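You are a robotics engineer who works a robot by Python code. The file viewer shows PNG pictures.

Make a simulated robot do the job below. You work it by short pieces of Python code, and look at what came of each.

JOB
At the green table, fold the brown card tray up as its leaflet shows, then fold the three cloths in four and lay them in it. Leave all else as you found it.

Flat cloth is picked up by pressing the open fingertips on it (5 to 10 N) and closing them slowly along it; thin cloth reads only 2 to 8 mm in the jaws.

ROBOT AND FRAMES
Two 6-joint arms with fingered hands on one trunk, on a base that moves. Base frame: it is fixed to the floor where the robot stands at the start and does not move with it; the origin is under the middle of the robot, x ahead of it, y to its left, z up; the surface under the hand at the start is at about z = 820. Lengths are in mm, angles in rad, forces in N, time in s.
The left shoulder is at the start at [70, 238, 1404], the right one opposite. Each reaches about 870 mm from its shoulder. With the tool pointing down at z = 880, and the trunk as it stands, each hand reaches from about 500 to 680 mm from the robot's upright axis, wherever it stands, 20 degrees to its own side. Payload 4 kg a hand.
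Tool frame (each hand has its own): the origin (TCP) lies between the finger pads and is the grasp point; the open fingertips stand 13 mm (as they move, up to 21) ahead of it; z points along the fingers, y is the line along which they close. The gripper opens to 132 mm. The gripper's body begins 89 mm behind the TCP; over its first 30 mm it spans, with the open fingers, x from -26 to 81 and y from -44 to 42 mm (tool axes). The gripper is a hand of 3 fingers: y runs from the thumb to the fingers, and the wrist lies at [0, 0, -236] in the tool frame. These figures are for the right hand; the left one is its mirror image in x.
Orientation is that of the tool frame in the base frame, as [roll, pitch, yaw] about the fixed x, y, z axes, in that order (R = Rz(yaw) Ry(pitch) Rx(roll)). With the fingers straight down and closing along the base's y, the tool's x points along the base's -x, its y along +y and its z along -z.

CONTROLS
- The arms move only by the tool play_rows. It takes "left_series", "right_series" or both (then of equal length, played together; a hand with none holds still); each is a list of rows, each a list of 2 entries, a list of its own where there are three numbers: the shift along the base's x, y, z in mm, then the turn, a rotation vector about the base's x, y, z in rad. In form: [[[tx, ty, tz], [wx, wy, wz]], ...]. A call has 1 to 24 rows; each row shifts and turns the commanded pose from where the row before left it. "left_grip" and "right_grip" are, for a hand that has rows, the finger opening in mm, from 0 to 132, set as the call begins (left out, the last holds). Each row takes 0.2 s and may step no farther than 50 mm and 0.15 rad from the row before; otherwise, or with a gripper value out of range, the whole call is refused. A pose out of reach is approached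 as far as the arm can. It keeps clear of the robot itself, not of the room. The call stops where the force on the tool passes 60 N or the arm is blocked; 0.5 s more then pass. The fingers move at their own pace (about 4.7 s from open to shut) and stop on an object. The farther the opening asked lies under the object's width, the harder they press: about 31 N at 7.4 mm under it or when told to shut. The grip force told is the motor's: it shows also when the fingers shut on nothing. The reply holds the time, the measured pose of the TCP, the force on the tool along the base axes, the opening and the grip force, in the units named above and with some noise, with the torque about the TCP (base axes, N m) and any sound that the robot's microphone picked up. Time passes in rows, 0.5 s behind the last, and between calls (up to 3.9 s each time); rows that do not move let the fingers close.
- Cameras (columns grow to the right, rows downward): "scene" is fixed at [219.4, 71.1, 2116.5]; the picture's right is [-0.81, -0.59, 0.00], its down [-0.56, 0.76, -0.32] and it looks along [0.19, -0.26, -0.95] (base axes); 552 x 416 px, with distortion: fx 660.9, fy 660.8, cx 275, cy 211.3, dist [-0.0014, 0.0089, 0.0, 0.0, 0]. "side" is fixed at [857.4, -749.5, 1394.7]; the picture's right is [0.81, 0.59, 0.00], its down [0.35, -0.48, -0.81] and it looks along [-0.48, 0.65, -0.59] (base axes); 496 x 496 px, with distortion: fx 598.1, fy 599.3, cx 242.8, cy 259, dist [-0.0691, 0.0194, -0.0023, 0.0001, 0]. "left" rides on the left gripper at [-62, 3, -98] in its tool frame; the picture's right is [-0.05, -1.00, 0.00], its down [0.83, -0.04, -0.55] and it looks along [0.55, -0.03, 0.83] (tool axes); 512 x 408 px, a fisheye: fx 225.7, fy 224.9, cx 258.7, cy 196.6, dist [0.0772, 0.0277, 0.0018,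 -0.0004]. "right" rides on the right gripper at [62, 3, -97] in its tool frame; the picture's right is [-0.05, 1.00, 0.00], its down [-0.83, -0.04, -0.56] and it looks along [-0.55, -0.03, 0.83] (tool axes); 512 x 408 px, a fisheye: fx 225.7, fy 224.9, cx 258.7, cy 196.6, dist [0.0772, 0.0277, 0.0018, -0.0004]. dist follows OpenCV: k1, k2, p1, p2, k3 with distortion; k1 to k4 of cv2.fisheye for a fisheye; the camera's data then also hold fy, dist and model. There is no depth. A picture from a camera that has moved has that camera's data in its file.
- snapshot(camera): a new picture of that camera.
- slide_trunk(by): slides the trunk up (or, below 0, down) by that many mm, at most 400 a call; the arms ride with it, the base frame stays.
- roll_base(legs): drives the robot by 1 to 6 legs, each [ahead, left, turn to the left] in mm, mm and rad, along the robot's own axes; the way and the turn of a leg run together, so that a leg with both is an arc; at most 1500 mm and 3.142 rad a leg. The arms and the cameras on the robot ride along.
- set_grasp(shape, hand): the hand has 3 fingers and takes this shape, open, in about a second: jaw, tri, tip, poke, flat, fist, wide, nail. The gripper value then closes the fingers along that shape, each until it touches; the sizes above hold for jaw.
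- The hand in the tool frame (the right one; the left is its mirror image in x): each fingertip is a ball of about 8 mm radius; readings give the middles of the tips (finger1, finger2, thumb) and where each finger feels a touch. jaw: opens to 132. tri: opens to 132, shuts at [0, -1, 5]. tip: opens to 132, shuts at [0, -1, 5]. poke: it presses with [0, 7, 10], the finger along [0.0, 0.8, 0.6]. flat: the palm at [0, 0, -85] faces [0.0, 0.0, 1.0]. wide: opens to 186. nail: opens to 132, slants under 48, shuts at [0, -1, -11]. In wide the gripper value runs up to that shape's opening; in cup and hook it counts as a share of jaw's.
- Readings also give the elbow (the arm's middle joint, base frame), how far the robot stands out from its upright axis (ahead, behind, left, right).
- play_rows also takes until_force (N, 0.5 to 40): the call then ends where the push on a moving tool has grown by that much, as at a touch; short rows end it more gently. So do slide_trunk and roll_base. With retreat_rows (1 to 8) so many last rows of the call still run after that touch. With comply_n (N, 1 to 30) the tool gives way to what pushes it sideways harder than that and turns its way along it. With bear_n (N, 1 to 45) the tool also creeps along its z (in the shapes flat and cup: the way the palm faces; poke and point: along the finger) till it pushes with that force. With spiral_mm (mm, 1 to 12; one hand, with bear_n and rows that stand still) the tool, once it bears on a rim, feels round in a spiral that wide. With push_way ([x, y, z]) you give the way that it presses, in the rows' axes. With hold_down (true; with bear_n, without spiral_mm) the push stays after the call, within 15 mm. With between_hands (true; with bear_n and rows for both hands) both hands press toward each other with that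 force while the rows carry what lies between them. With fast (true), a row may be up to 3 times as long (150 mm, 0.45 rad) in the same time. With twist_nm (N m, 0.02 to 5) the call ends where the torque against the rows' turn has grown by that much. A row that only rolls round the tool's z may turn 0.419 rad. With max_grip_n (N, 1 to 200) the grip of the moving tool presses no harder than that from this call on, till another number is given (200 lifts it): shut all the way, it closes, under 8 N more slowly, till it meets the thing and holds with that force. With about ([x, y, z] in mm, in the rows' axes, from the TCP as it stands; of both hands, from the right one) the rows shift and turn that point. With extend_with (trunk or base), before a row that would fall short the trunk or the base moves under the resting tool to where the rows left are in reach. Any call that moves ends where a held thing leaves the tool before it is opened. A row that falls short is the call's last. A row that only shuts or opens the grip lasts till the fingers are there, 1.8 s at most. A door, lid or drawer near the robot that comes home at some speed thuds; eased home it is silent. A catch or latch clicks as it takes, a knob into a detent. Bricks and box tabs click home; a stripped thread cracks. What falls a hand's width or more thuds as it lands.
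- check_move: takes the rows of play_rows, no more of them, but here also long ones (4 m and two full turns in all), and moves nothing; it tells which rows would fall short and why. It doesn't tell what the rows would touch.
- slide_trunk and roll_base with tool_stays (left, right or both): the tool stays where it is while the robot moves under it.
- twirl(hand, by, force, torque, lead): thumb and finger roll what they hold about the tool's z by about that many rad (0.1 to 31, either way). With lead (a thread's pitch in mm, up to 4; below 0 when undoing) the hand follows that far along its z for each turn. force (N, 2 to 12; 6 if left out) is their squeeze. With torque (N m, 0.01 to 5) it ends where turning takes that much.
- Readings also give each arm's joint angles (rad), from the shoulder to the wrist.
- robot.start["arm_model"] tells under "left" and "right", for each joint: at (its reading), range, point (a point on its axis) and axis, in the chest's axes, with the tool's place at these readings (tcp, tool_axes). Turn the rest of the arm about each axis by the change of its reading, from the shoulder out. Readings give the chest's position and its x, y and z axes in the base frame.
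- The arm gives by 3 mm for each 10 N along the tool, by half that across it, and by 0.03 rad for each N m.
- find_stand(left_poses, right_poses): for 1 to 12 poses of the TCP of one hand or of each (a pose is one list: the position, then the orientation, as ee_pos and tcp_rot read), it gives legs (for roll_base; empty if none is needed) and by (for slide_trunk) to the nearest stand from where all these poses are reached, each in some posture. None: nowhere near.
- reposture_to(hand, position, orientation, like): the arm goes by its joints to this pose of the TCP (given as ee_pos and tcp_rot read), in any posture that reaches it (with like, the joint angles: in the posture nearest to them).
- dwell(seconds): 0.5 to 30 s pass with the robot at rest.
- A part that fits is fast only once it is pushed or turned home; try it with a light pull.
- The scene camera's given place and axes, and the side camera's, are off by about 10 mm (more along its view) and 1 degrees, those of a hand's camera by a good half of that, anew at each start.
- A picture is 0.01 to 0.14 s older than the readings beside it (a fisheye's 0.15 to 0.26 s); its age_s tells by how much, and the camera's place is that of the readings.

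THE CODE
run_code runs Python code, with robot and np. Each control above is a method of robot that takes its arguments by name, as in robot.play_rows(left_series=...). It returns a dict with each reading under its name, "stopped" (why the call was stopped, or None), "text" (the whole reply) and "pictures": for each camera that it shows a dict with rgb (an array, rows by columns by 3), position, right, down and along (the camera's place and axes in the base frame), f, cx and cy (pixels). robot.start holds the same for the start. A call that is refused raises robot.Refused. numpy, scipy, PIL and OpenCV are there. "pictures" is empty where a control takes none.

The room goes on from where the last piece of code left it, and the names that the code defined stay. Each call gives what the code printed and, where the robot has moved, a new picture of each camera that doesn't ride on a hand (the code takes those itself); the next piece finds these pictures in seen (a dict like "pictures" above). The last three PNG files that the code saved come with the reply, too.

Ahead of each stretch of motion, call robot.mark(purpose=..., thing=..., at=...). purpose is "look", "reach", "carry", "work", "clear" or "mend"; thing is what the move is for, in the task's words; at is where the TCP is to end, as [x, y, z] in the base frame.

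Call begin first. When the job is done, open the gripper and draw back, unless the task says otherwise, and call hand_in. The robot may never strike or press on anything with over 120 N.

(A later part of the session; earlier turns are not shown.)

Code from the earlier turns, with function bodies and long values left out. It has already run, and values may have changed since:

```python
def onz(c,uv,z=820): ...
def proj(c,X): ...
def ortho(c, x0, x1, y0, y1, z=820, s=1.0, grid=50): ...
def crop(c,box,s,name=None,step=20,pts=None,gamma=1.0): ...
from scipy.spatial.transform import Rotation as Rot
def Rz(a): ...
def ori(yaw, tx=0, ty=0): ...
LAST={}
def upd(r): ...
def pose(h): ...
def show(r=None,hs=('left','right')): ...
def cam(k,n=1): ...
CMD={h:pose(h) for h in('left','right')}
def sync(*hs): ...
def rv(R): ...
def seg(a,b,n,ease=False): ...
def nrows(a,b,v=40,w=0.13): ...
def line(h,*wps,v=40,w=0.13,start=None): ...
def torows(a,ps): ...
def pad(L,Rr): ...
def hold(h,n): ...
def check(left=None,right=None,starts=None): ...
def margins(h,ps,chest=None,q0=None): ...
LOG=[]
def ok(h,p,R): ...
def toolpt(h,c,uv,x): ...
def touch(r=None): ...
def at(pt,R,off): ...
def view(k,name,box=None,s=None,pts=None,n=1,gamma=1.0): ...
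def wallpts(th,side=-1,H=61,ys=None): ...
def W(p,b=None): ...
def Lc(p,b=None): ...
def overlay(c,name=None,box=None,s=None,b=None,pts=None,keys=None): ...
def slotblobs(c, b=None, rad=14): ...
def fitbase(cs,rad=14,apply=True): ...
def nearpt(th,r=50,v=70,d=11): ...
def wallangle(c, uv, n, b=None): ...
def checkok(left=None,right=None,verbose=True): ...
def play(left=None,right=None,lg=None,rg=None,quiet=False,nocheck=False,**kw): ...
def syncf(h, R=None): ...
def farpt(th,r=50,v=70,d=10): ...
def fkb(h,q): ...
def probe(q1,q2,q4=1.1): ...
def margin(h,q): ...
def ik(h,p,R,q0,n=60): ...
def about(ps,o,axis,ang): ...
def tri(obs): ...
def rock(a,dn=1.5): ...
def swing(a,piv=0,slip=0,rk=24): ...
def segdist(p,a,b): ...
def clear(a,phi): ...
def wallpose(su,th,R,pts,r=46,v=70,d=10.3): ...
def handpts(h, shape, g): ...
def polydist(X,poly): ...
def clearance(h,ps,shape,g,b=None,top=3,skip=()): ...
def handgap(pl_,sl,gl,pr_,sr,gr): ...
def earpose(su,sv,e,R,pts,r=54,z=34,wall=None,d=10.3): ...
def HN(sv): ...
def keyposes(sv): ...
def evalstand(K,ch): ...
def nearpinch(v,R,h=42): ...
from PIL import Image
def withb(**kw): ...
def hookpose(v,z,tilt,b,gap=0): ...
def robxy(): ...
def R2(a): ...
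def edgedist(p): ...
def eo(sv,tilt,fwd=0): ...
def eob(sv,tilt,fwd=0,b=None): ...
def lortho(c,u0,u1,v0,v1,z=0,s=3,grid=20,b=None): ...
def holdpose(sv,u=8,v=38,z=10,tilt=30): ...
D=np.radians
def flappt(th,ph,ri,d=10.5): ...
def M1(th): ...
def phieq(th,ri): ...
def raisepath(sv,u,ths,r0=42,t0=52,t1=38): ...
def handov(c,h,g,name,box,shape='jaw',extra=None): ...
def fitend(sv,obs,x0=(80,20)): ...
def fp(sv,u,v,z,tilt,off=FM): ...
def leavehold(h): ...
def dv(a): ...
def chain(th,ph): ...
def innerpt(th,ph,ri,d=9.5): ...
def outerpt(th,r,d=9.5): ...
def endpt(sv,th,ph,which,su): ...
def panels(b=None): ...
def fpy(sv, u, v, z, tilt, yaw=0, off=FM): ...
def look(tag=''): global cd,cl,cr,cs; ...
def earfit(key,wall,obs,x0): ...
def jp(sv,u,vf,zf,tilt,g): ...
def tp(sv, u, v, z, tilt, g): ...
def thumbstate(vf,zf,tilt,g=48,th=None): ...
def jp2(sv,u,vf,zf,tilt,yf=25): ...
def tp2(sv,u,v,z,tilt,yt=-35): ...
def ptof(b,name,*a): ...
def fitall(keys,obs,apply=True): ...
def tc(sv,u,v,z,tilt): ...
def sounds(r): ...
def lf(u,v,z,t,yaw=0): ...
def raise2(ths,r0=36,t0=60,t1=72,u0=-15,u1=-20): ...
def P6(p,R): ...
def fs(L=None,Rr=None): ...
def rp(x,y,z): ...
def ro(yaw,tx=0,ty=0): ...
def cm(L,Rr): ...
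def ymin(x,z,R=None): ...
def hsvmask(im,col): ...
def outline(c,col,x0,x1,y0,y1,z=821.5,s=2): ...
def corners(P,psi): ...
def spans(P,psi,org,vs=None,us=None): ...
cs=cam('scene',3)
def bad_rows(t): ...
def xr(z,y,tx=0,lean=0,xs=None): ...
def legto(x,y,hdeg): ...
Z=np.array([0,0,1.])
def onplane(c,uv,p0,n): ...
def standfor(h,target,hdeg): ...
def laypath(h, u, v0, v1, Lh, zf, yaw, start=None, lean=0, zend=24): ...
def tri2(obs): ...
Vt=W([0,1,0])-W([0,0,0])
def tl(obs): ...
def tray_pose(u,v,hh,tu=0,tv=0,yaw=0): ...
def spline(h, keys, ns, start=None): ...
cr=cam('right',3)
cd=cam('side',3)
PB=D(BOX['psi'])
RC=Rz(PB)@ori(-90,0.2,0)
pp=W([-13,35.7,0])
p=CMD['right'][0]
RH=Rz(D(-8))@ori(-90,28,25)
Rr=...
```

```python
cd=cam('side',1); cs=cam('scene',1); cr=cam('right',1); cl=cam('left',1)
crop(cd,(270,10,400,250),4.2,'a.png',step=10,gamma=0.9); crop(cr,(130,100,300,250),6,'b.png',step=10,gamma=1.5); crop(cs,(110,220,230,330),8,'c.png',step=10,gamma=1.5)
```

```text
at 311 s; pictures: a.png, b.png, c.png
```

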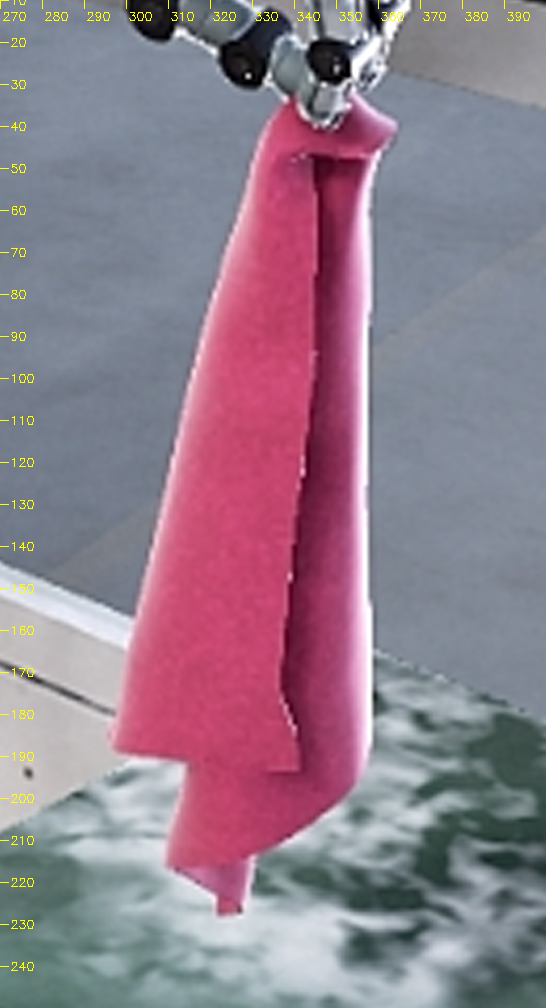

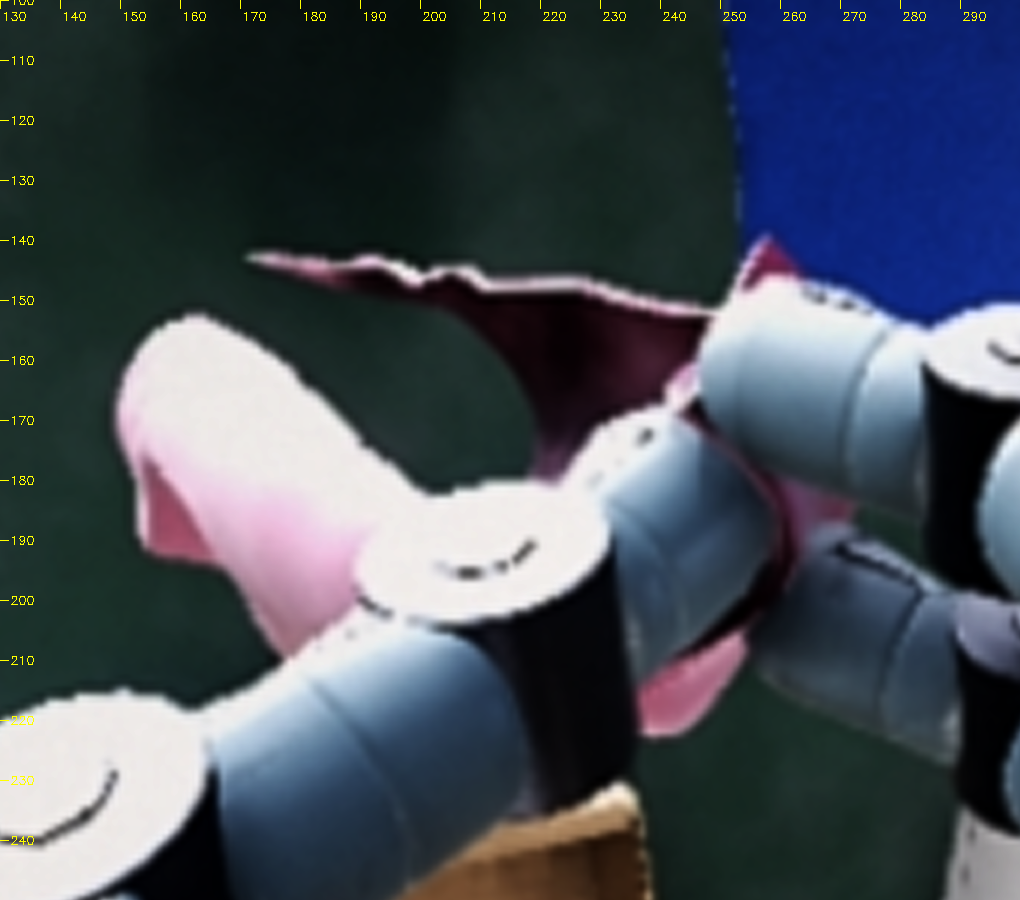

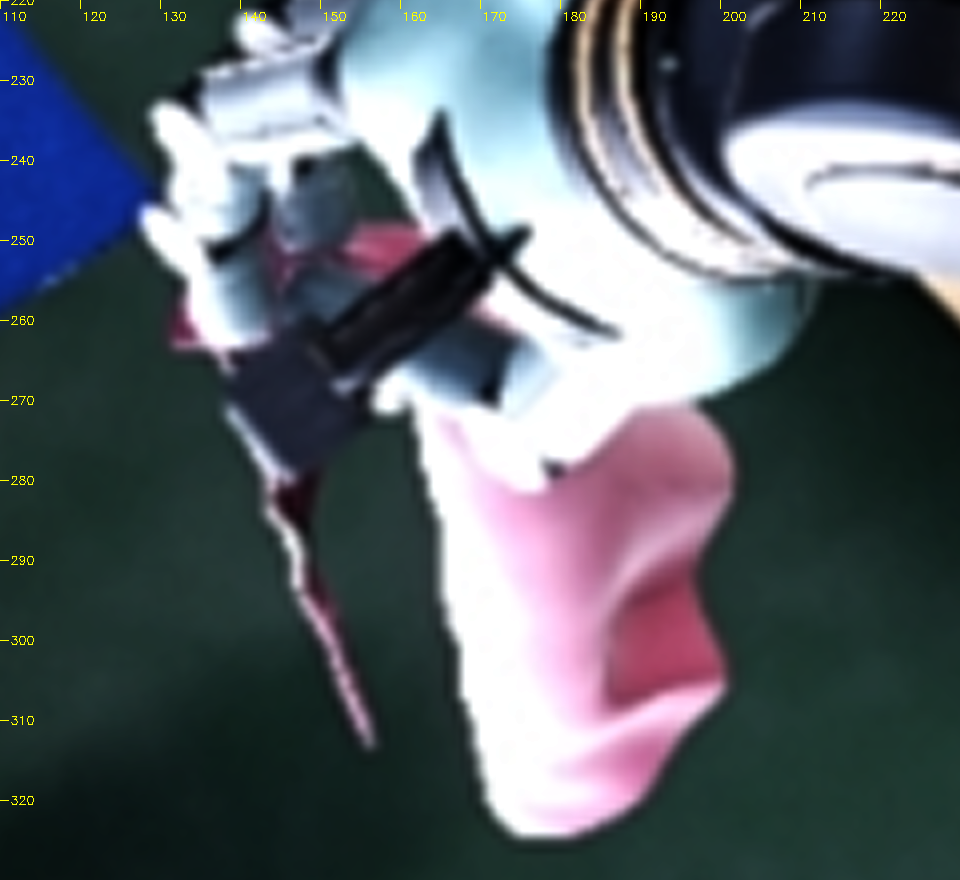

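```python
print(tri2([(cs,(156.5,313.5)),(cr,(171,143))]))
print(tri2([(cs,(147,293)),(cr,(199,146))]))
print(tri2([(cs,(132,263)),(cr,(258,140))]))
ims=[]
for i in range(4):
    a=cam('scene',1); b=cam('right',1); d=cam('side',1)
    ims.append(np.vstack([crop(a,(110,230,220,340),3,step=0,gamma=1.5),crop(b,(140,115,250,225),3,step=0,gamma=1.5),crop(d,(280,130,390,240),3,step=0)]))
Image.fromarray(np.hstack(ims)).save('a.png')
print(LAST['time_s'])
```

```text
(array([490.,  30., 962.]), [array([ 1.2, -0.4]), array([ 0.5, -1.5])])
(array([524.,  13., 973.]), [array([ 0.8, -0.1]), array([ 0.4, -0.9])])
(array([ 519.,    2., 1171.]), [array([ 0.2, -0.6]), array([-1. , -1.4])])
305.5
at 311 s; pictures: a.png
```

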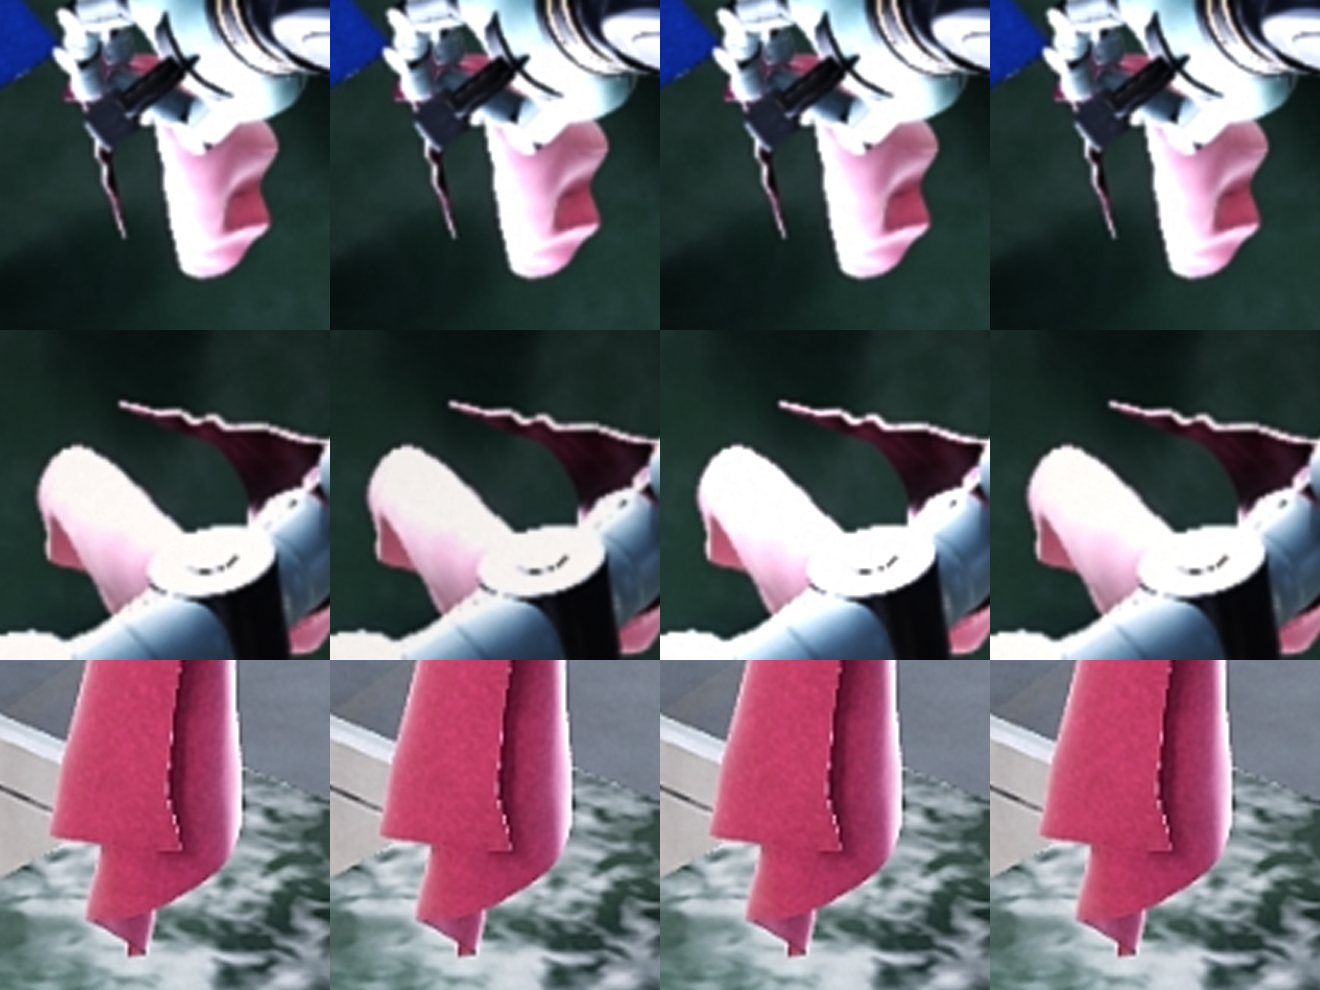

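```python
AX=np.array([-117,135.]); HD=D(-5)
def vis(ps,ax=None,hd=None,dz=0):
    # the same pose relative to the robot, as if it stood at ax, hd (and the trunk dz higher)
    ax=AX if ax is None else ax; hd=HD if hd is None else hd
    xy,h0=robxy(); T=Rz(h0-hd)
    return (np.r_[xy,0]+T@(ps[0]-np.r_[ax,0])-Z*dz,T@ps[1])
def frame(zv,yv):
    z=np.asarray(zv,float); z=z/np.linalg.norm(z); y=np.asarray(yv,float); y=y-z*(y@z); y/=np.linalg.norm(y)
    return np.c_[np.cross(y,z),y,z]
pr0=pose('right')
prP=(np.array([490,15,1195.]),Rz(D(-5))@ori(-90-50,22,35))
hdg=D(-70)
def lgr(c,hdg,pitch,back):
    z=np.array([np.cos(hdg)*np.cos(D(pitch)),np.sin(hdg)*np.cos(D(pitch)),-np.sin(D(pitch))]); y=np.array([-np.sin(hdg),np.cos(hdg),0])
    return (np.asarray(c,float)-z*back,frame(z,y))
c=np.array([515,62,985.])
pre=lgr(c,hdg,15,60); gr=lgr(c,hdg,15,-10)
pl0=pose('left')
L=seg(pl0,vis(pre),8)+[vis(gr)]
Rr=[vis(pr0)]+seg(vis(pr0),vis(prP),7)
print(cm(L,Rr))
print(np.round(np.degrees(np.linalg.norm(rv(vis(pre)[1]@pl0[1].T)))))
```

```text
every row is in reach
left fingertips at the last pose, as now bent (base frame): [[565.0, 215.0, 993.0], [562.0, 220.0, 970.0], [515.0, 187.0, 981.0]]
right fingertips at the last pose, as now bent (base frame): [[528.0, 170.0, 1197.0], [515.0, 155.0, 1183.0], [512.0, 169.0, 1194.0]]
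78.0
at 311 s; pictures: scene, side
```

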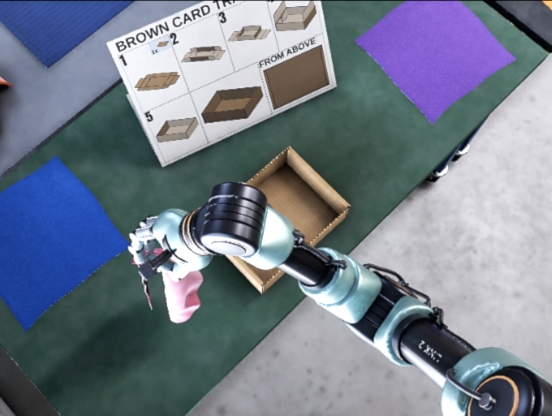

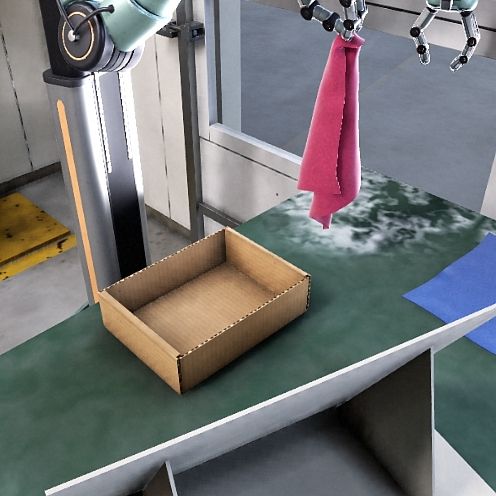

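```python
robot.mark(purpose='mend',thing='pink cloth: bring it between the hands, to take its second corner',at=[490,15,1195])
r=upd(robot.roll_base(legs=[legto(-117,135,-5)],tool_stays='right')); LOG.append(r['text']); show(r); print(robxy(),np.degrees(robxy()[1])); sync()
```

```text
t 314.0 stopped: None
  left [ 532.2  209.9 1049.1] [-3.142  0.002  1.494] F [ 0.  -0.3  0.5] T [0.05 0.   0.  ] gap 40.2 0.0
  right [ 505.   -20.5 1186.5] [ 2.655 -0.384  1.527] F [-0.6 -0.1 -0.5] T [ 0.02 -0.1  -0.02] gap 0.0 15.0
(array([-114.7,  132.1]), -0.088) -5.042028597151244
at 314 s; pictures: scene, side
```

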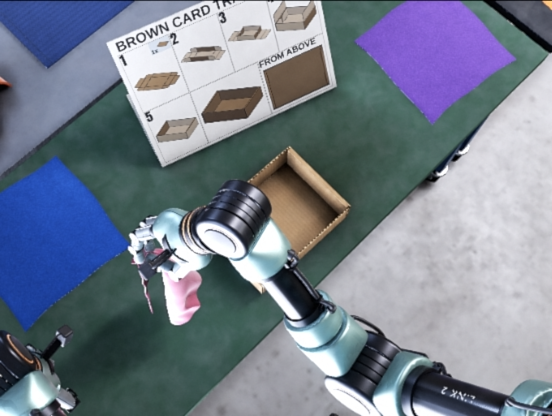

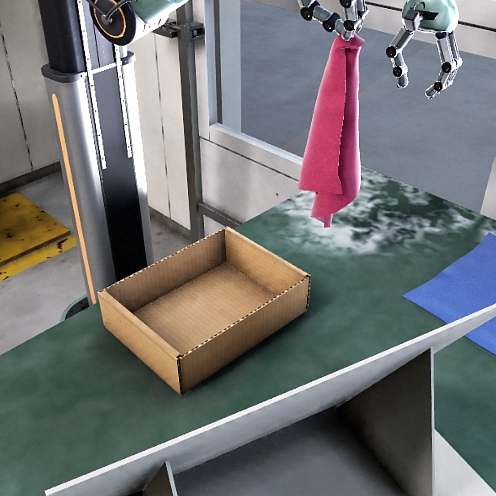

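```python
pre=lgr(c,hdg,15,75)
Rr=seg(CMD['right'],prP,12,ease=True)
L=seg(CMD['left'],pre,12)
print([handgap(a,'jaw',40,b,'jaw',0)[0] for a,b in zip(L,Rr)])
r=play(left=L,right=Rr)
```

```text
[135.3, 138.8, 142.5, 146.4, 150.5, 153.1, 155.7, 159.0, 163.3, 168.7, 175.4, 183.4]
t 319.1 stopped: None
  left [ 489.5  129.7 1004.9] [-3.122  1.305  1.936] F [ 0.1 -0.5  0.1] T [ 0.    0.01 -0.02] gap 40.2 0.1
  right [ 489.6   14.2 1195.1] [-2.876 -0.635  0.527] F [-0.6  0.1 -0.2] T [-0.02 -0.1  -0.06] gap 0.0 15.2
  > left joints allow a turn about the tool's z of: [2.967, -2.967]
  > right joints allow a turn about the tool's z of: [1.745, -4.189]
at 319 s; pictures: scene, side
```

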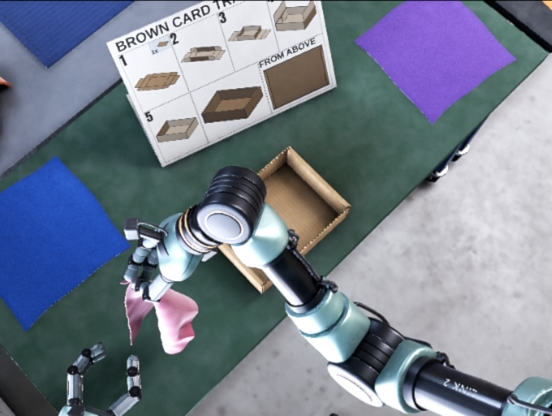

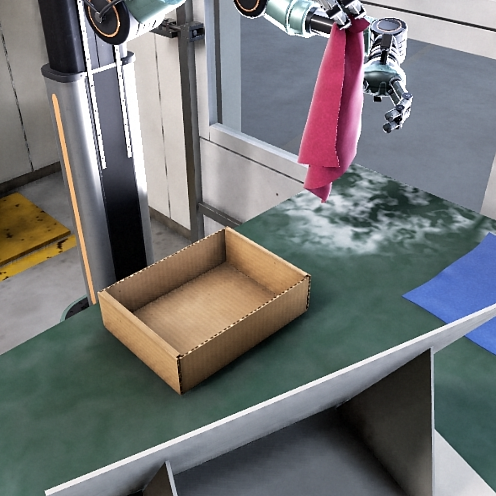

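```python
cd=cam('side',1); cs=cam('scene',1); cr=cam('right',1); cl=cam('left',1)
crop(cd,(270,0,430,250),4,'a.png',step=10,gamma=0.9); crop(cl,(100,0,420,300),3.2,'b.png',step=20,gamma=1.0)
Image.fromarray(np.hstack([crop(cs,(80,230,210,360),5,step=10,gamma=1.3),crop(cr,(130,90,330,290),3.25,step=20,gamma=1.3)])).save('c.png')
```

```text
at 320 s; pictures: a.png, b.png, c.png
```

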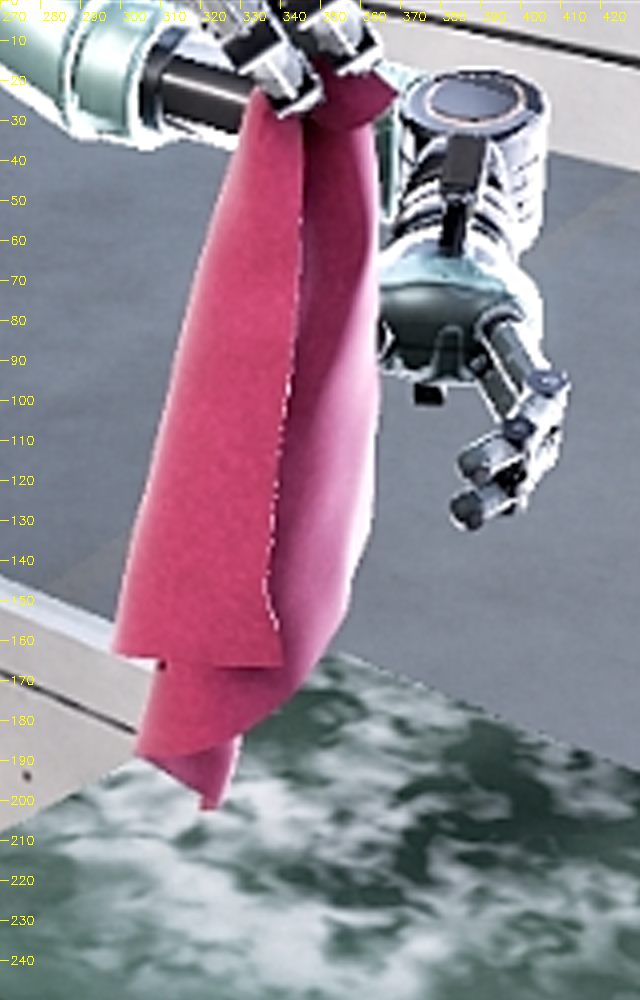

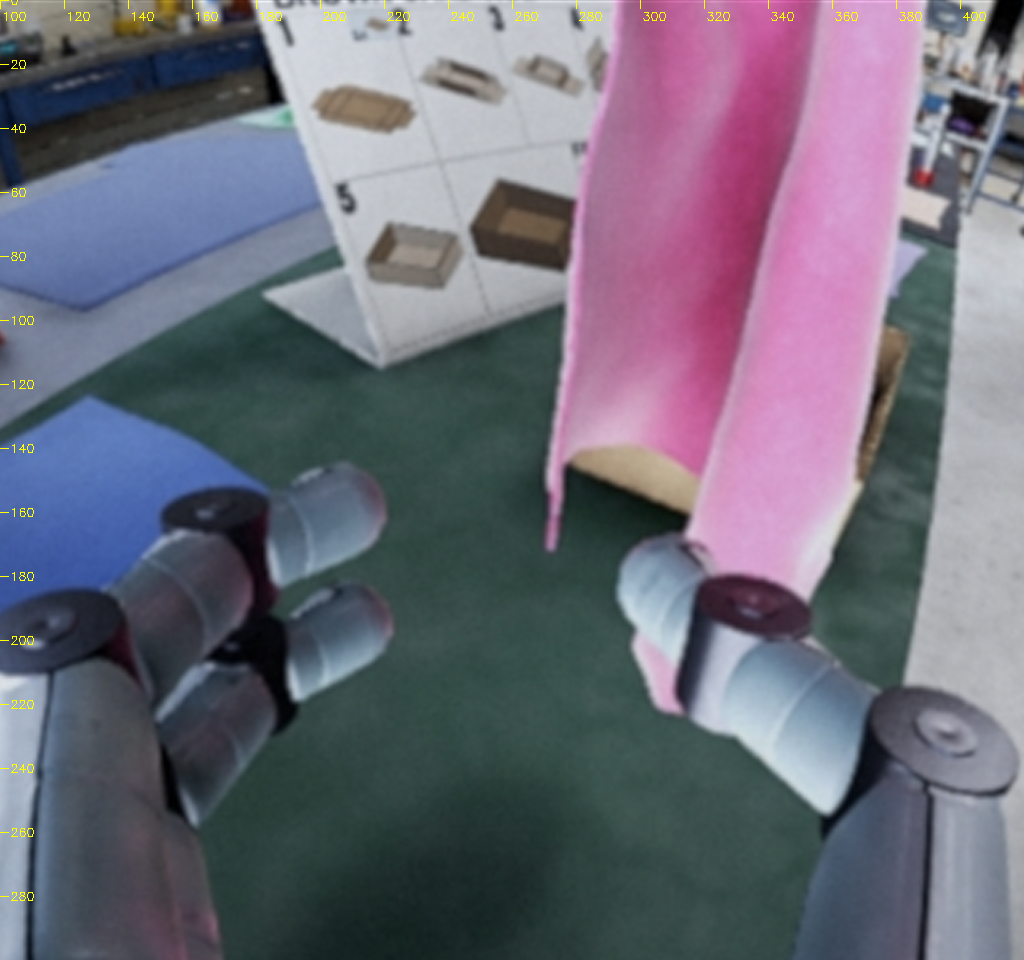

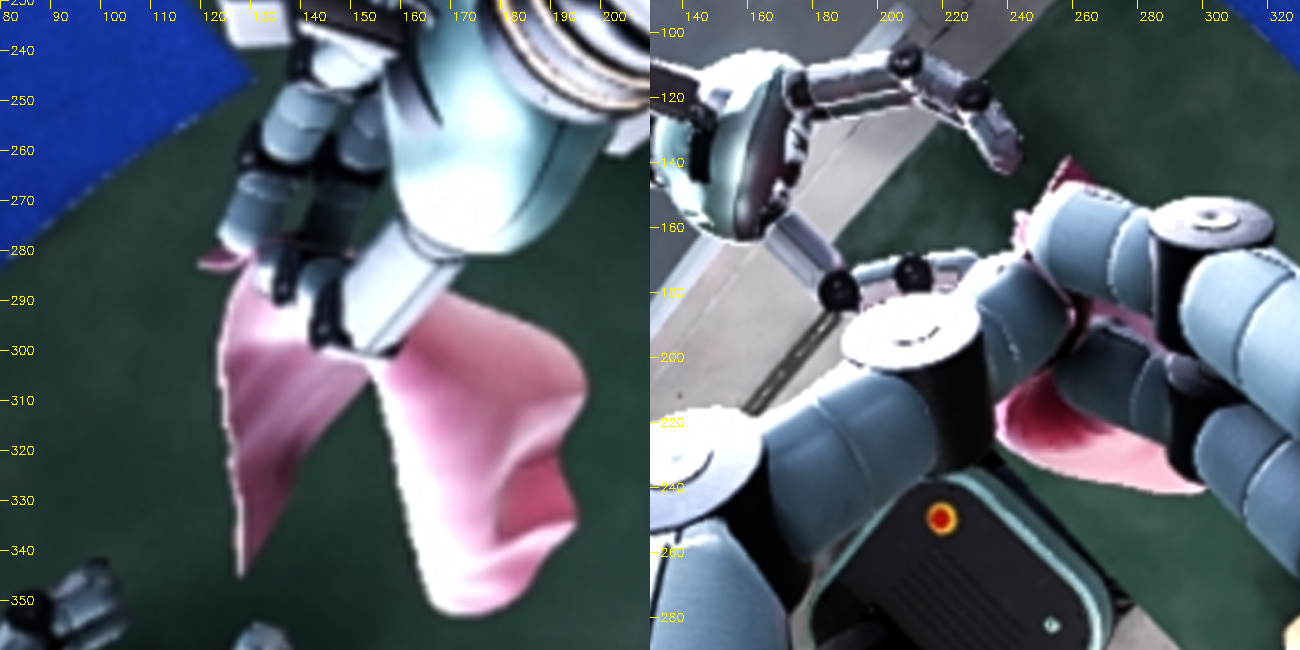

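```python
C=tri([(cl,(271.8,171.8)),(cs,(128.2,345.5))]); print(tri2([(cl,(271.8,171.8)),(cs,(128.2,345.5))]))
print('bottom edge, inner',tri2([(cl,(277,143)),(cs,(141,318))]))
# points up the free edge: where the left camera's rays meet the scene camera's edge line
for uv in [(271,150),(275,120),(279,80)]:
    best=None
    for s in np.linspace(0,1,60):
        q=np.array([128.2,345.5])*(1-s)+np.array([123.5,305])*s
        X=tri([(cl,uv),(cs,q)]); e=np.linalg.norm(np.asarray(proj(cl,X[None])).ravel()-uv)
        if best is None or e<best[0]: best=(e,X)
    print(uv,np.round(best[1]),round(best[0],1))
print(pose('left')[1])
```

```text
(array([489., 103., 992.]), [array([1.4, 0.6]), array([-0.4, -0.4])])
bottom edge, inner (array([502.,  55., 981.]), [array([-1.8, -0.8]), array([0.8, 0.5])])
(271, 150) [ 495.   94. 1002.] 0.3
(275, 120) [ 495.   89. 1022.] 0.3
(279, 80) [ 498.   81. 1044.] 0.1
[[-0.094  0.941  0.326]
 [ 0.245  0.339 -0.908]
 [-0.965 -0.005 -0.263]]
at 320 s; pictures: none, as the robot has not moved
```

```python
g=np.array([493.4,88.7,1005.5]); a=CMD['left']
L=seg(a,(g,a[1]),3)+[(g,a[1])]*6
robot.mark(purpose='mend',thing='pink cloth: take its second corner',at=[float(v) for v in g])
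r=play(left=L,lg=0,max_grip_n=15)
print(LAST['left_fingertips'])
cd=cam('side',1); cs=cam('scene',1); cl=cam('left',1)
crop(cl,(140,40,400,280),4,'b.png',step=20,gamma=1.0); crop(cs,(70,260,210,390),7,'c.png',step=10,gamma=1.0)
```

```text
t 322.4 stopped: None
  left [ 492.7   88.5 1005.6] [-3.122  1.305  1.936] F [-0.1 -0.4  0.2] T [-0.01  0.    0.  ] gap 0.0 14.7
  > left joints allow a turn about the tool's z of: [2.967, -2.967]
[[-12.3, 5.1, 5.6], [12.0, 3.1, 6.6], [0.5, -6.4, 5.1]]
at 323 s; pictures: scene, side, b.png, c.png
```

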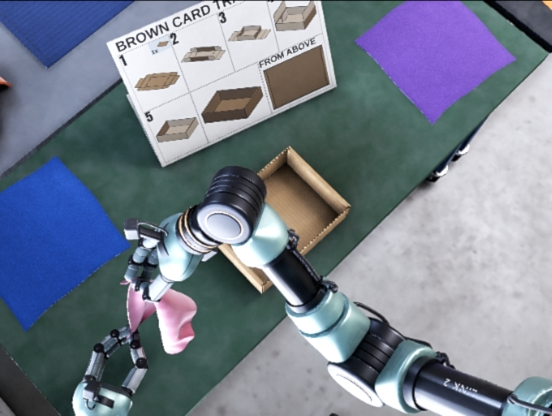

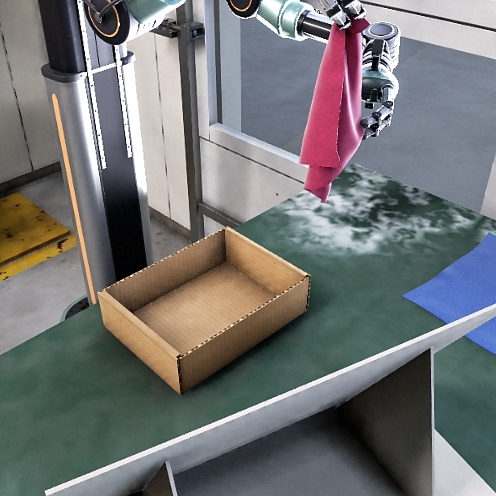

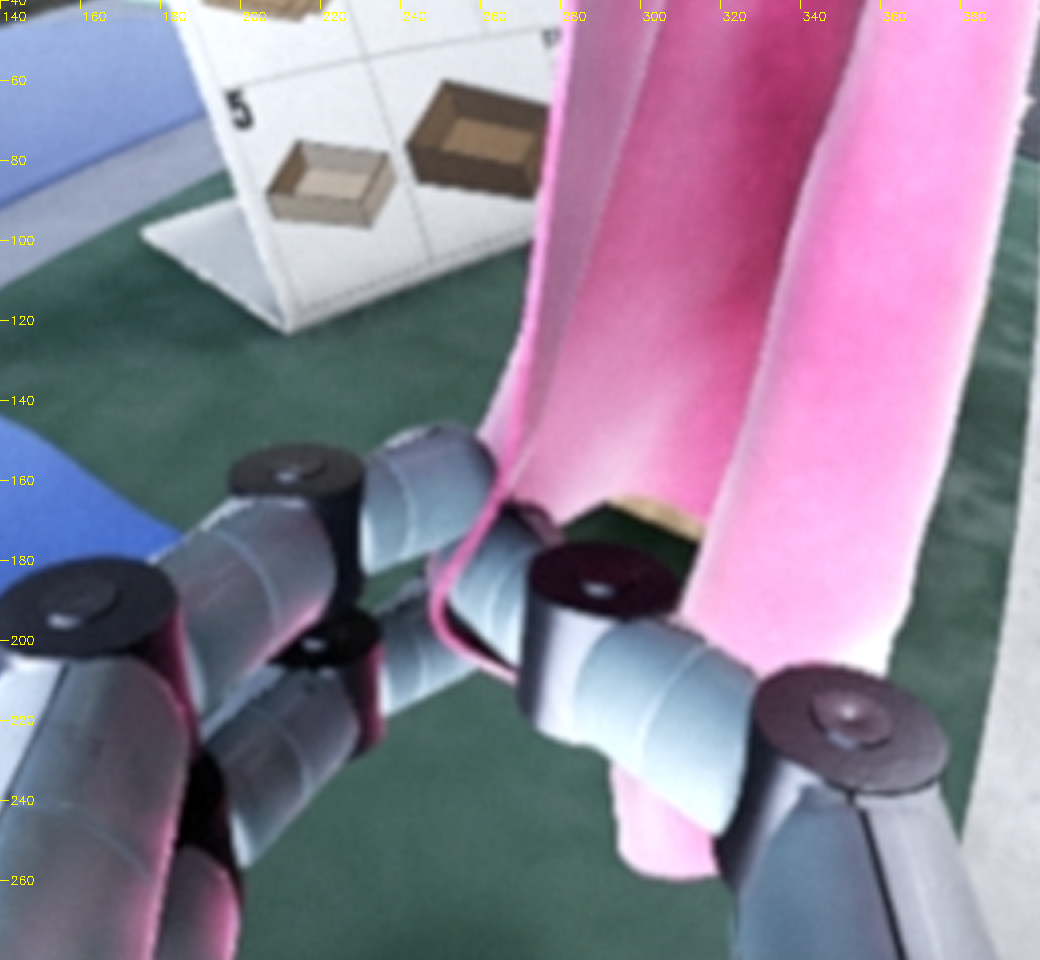

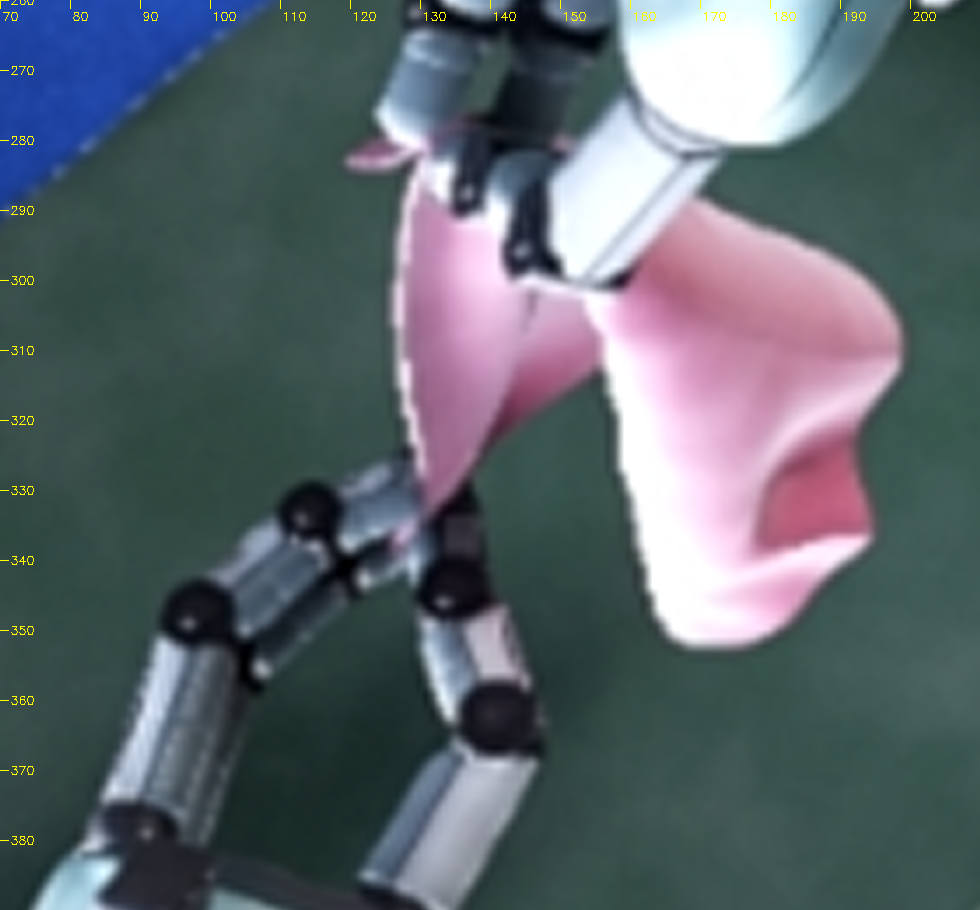

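```python
def chordpath(Lend,Rend,n,dist=None):
    a,b=CMD['left'],CMD['right']; m0=(a[0]+b[0])/2; m1=(Lend[0]+Rend[0])/2; d0=a[0]-b[0]; d1=Lend[0]-Rend[0]
    ax=np.cross(d0,d1); ang=np.arctan2(np.linalg.norm(ax),d0@d1); ax/=np.linalg.norm(ax)
    wl=rv(Lend[1]@a[1].T); wr=rv(Rend[1]@b[1].T); L=[];Rr=[]
    for i in range(1,n+1):
        t=i/n; s=0.5*t+0.5*t*t*(3-2*t)
        d=Rot.from_rotvec(ax*ang*s).apply(d0); d*=((1-s)*np.linalg.norm(d0)+s*np.linalg.norm(d1))/np.linalg.norm(d0); m=m0+(m1-m0)*s
        L.append((m+d/2,Rot.from_rotvec(wl*s).as_matrix()@a[1])); Rr.append((m-d/2,Rot.from_rotvec(wr*s).as_matrix()@b[1]))
    return L,Rr
HS=101
def two(x,z,tx,ln,hs=None,y0=0):
    hs=hs or HS
    return (rp(x,y0+hs,z),ro(-90,tx,-ln)),(rp(x,y0-hs,z),ro(180,tx,ln))
A,B=two(675,1205,28,16)
L,Rr=chordpath(A,B,14)
print(bad_rows(cm(L,Rr)),[handgap(a,'jaw',0,b,'jaw',0)[0] for a,b in zip(L,Rr)])
K=[two(675,1080,28,16),two(640,1050,22,16),two(590,1000,12,18),two(545,960,4,20),two(570,920,2,16),two(620,875,0,10),two(660,848,0,6)]
print(bad_rows(cm([A]+[(k[0][0]+Z*125,k[0][1]) for k in K],[B]+[(k[1][0]+Z*125,k[1][1]) for k in K])))
```

```text
{'left': ([], ''), 'right': ([], '')} [147.9, 148.7, 149.8, 150.2, 149.0, 147.8, 146.7, 145.8, 144.3, 140.1, 136.4, 133.1, 129.4, 124.4]
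{'left': ([5], 'joint 5 at its end (1 is at the shoulder)'), 'right': ([5], 'joint 5 at its end (1 is at the shoulder)')}
at 324 s; pictures: scene, side
```

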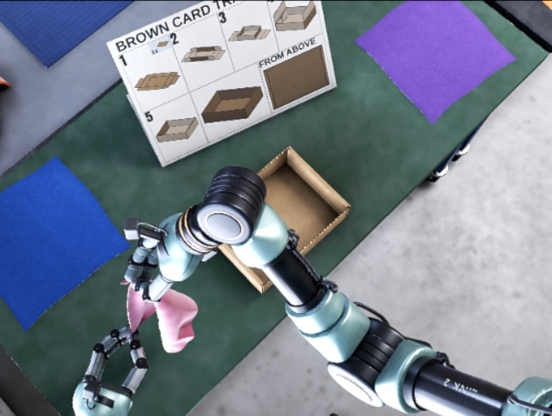

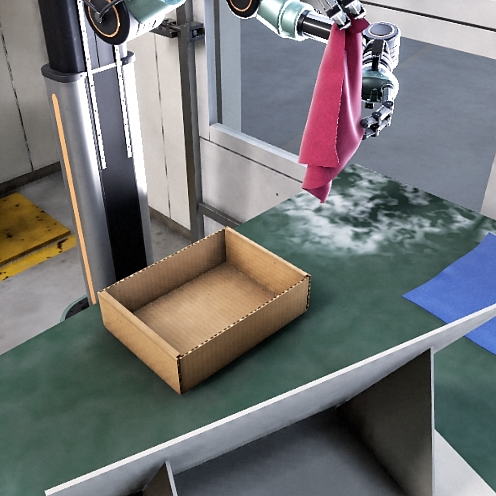

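```python
robot.mark(purpose='mend',thing='pink cloth: spread it between both hands',at=[float(v) for v in A[0]])
r=play(left=L,right=Rr)
print(LAST['left_fingertips'],LAST['right_fingertips'])
```

```text
t 327.4 stopped: None
  left [ 566.1  172.3 1206.2] [2.655 0.25  1.421] F [-0.4 -3.2  0. ] T [-0.02  0.01  0.02] gap 0.0 15.0
  right [ 548.4  -27.9 1205.9] [-2.862 -0.47  -0.154] F [-0.5  3.1 -0.1] T [ 0.06 -0.12  0.  ] gap 0.0 14.5
  > left joints allow a turn about the tool's z of: [3.142, -2.793]
  > right joints allow a turn about the tool's z of: [1.222, -4.712]
[[-11.4, 4.0, 5.8], [11.8, 2.1, 6.2], [0.1, -3.2, 4.0]] [[12.5, 1.3, 5.1], [-12.0, 4.5, 3.7], [0.1, -8.4, 2.7]]
at 328 s; pictures: scene, side
```

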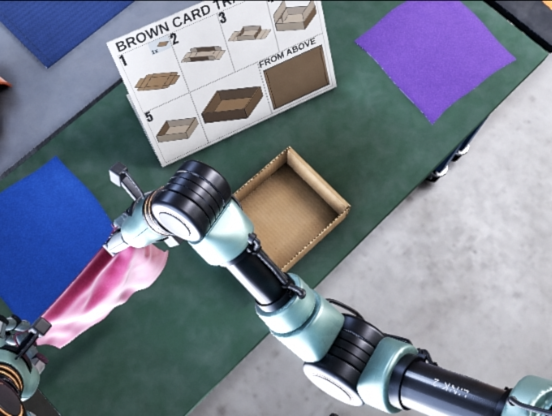

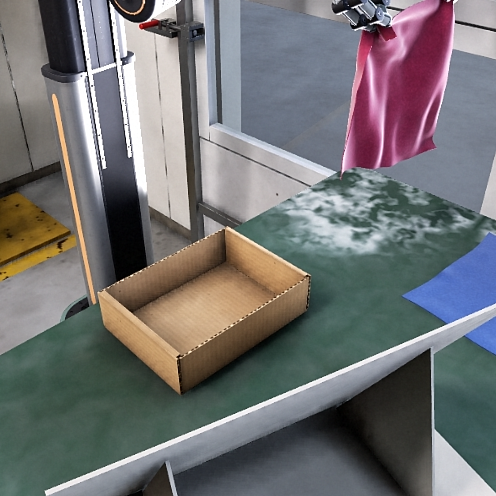

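```python
cd=cam('side',1); cs=cam('scene',1); cr=cam('right',1); cl=cam('left',1)
crop(cd,(300,0,496,250),4,'a.png',step=10,gamma=0.9); crop(cs,(0,200,230,416),4.5,'c.png',step=10)
Image.fromarray(np.hstack([crop(cl,(80,0,420,320),2,step=20),crop(cr,(80,0,420,320),2,step=20)])).save('b.png')
```

```text
at 329 s; pictures: a.png, c.png, b.png
```

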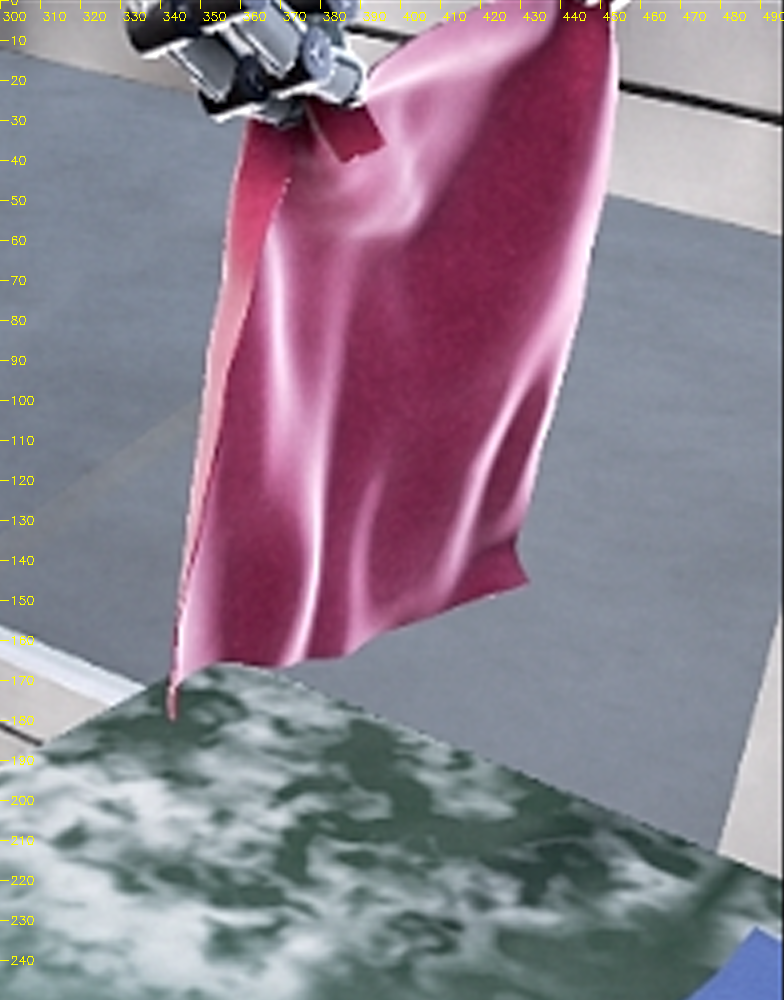

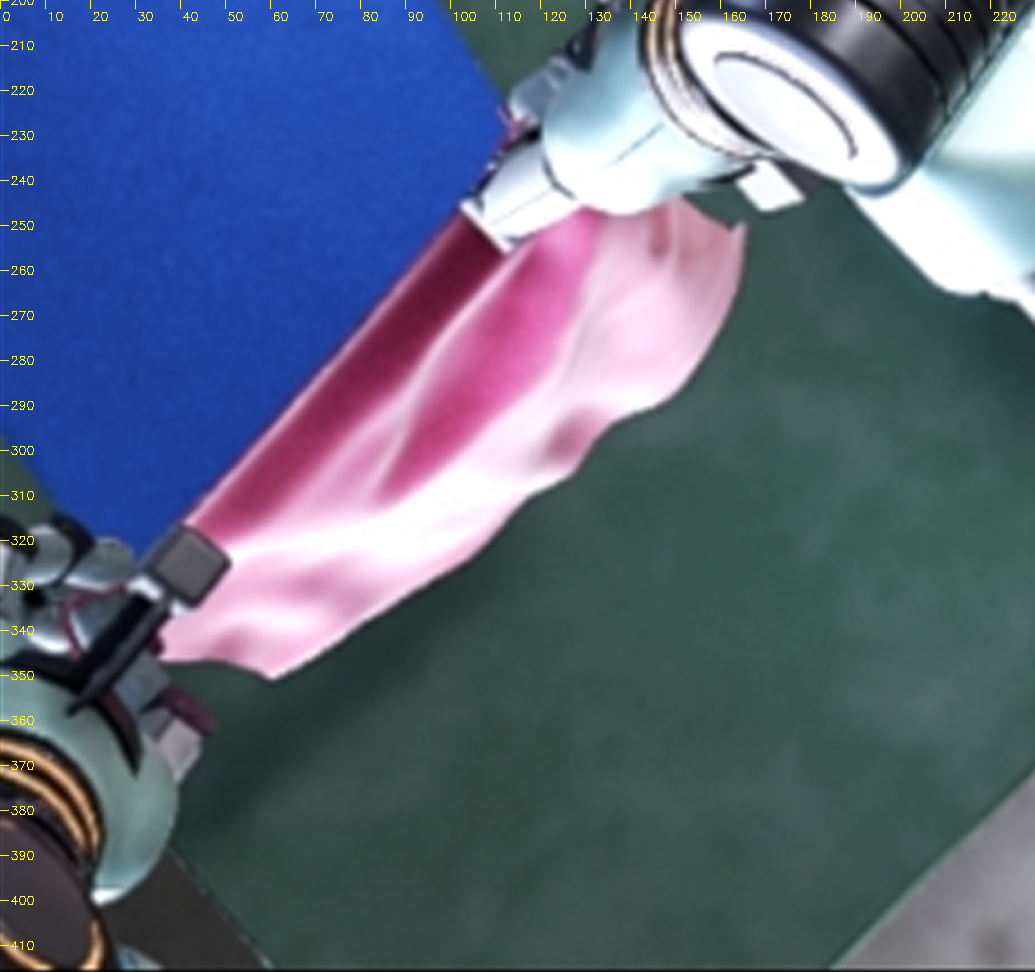

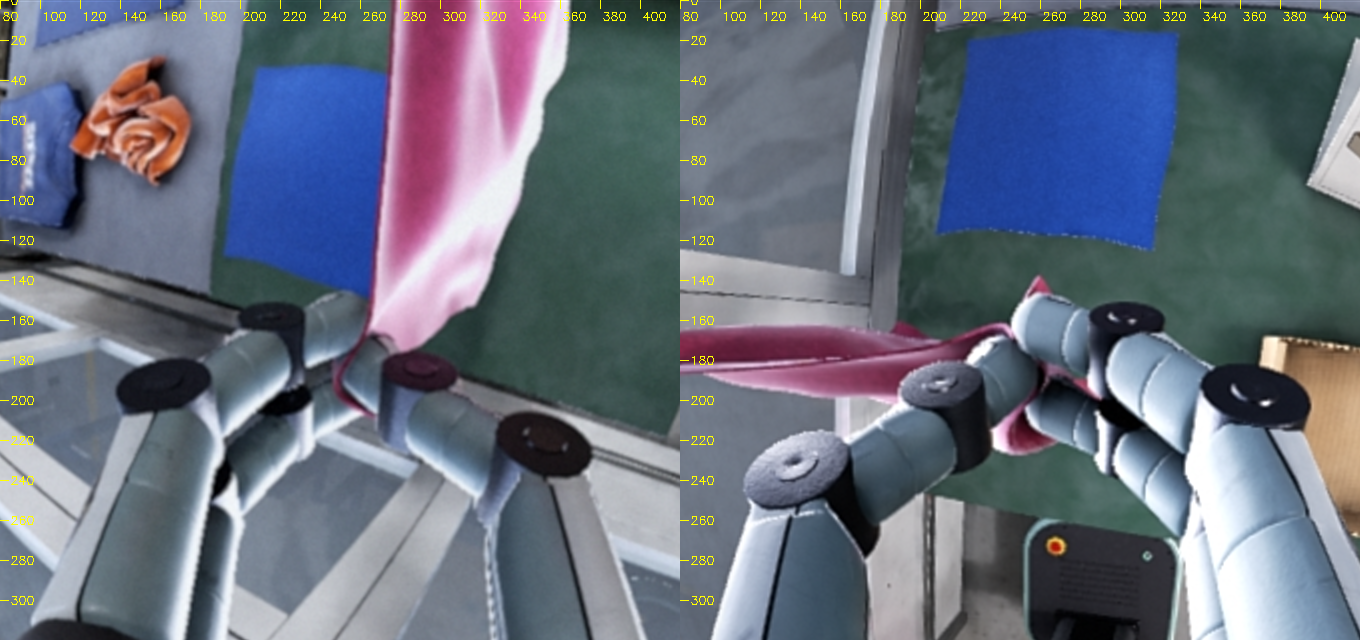

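```python
print('left bottom',tri2([(cd,(432,145)),(cs,(60.5,351))]))
print('mid bottom',tri2([(cd,(372,166)),(cs,(127,305))]))
print(np.round(onz(cd,(343,180),950)),np.round(onz(cd,(343,180),940)),np.round(onz(cd,(343,180),960)))
print(pose('left')[0],pose('right')[0])
```

```text
left bottom (array([584., 180., 964.]), [array([-0.4,  0.1]), array([-0.3, -0.1])])
mid bottom (array([539.,  50., 966.]), [array([ 2. , -0.3]), array([1.8, 0.3])])
[[509.   5. 950.]] [[501.  22. 940.]] [[517. -11. 960.]]
[ 566.1  172.3 1206.2] [ 548.4  -27.9 1205.9]
at 329 s; pictures: none, as the robot has not moved
```

```python
HS=99.5
K=[two(690,1110,24,15),two(685,1064,20,15),two(625,1025,12,17),two(565,992,5,19),two(530,972,0,21)]
L=spline('left',[k[0] for k in K],[4,3,5,4,3]); Rr=spline('right',[k[1] for k in K],[4,3,5,4,3])
robot.mark(purpose='work',thing='pink cloth: first fold again, lay the lower half flat',at=[float(v) for v in L[-1][0]])
r=play(left=L,right=Rr)
cd=cam('side',1); cs=cam('scene',1); cr=cam('right',1); cl=cam('left',1)
crop(cd,(230,70,470,300),4,'a.png',step=10,gamma=0.9)
ims=[ortho(c,380,640,-100,280,822,1.6,50) for c in (cl,cr,cd,cs)]
Image.fromarray(np.vstack([np.hstack(ims[:2]),np.hstack(ims[2:])])).save('b.png')
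```

```text
t 333.6 stopped: None
  left [421.6 183.4 972.7] [-3.142  0.367  1.48 ] F [ 0.  -1.7  0.3] T [ 0.05  0.01 -0.01] gap 0.0 15.1
  right [403.4 -14.9 972.7] [-2.775  0.    -0.089] F [-0.1  1.7  0. ] T [ 0.01 -0.06 -0.03] gap 0.0 14.5
  > left joints allow a turn about the tool's z of: [2.967, -2.793]
  > right joints allow a turn about the tool's z of: [1.222, -4.712]
at 334 s; pictures: scene, side, a.png, b.png
```

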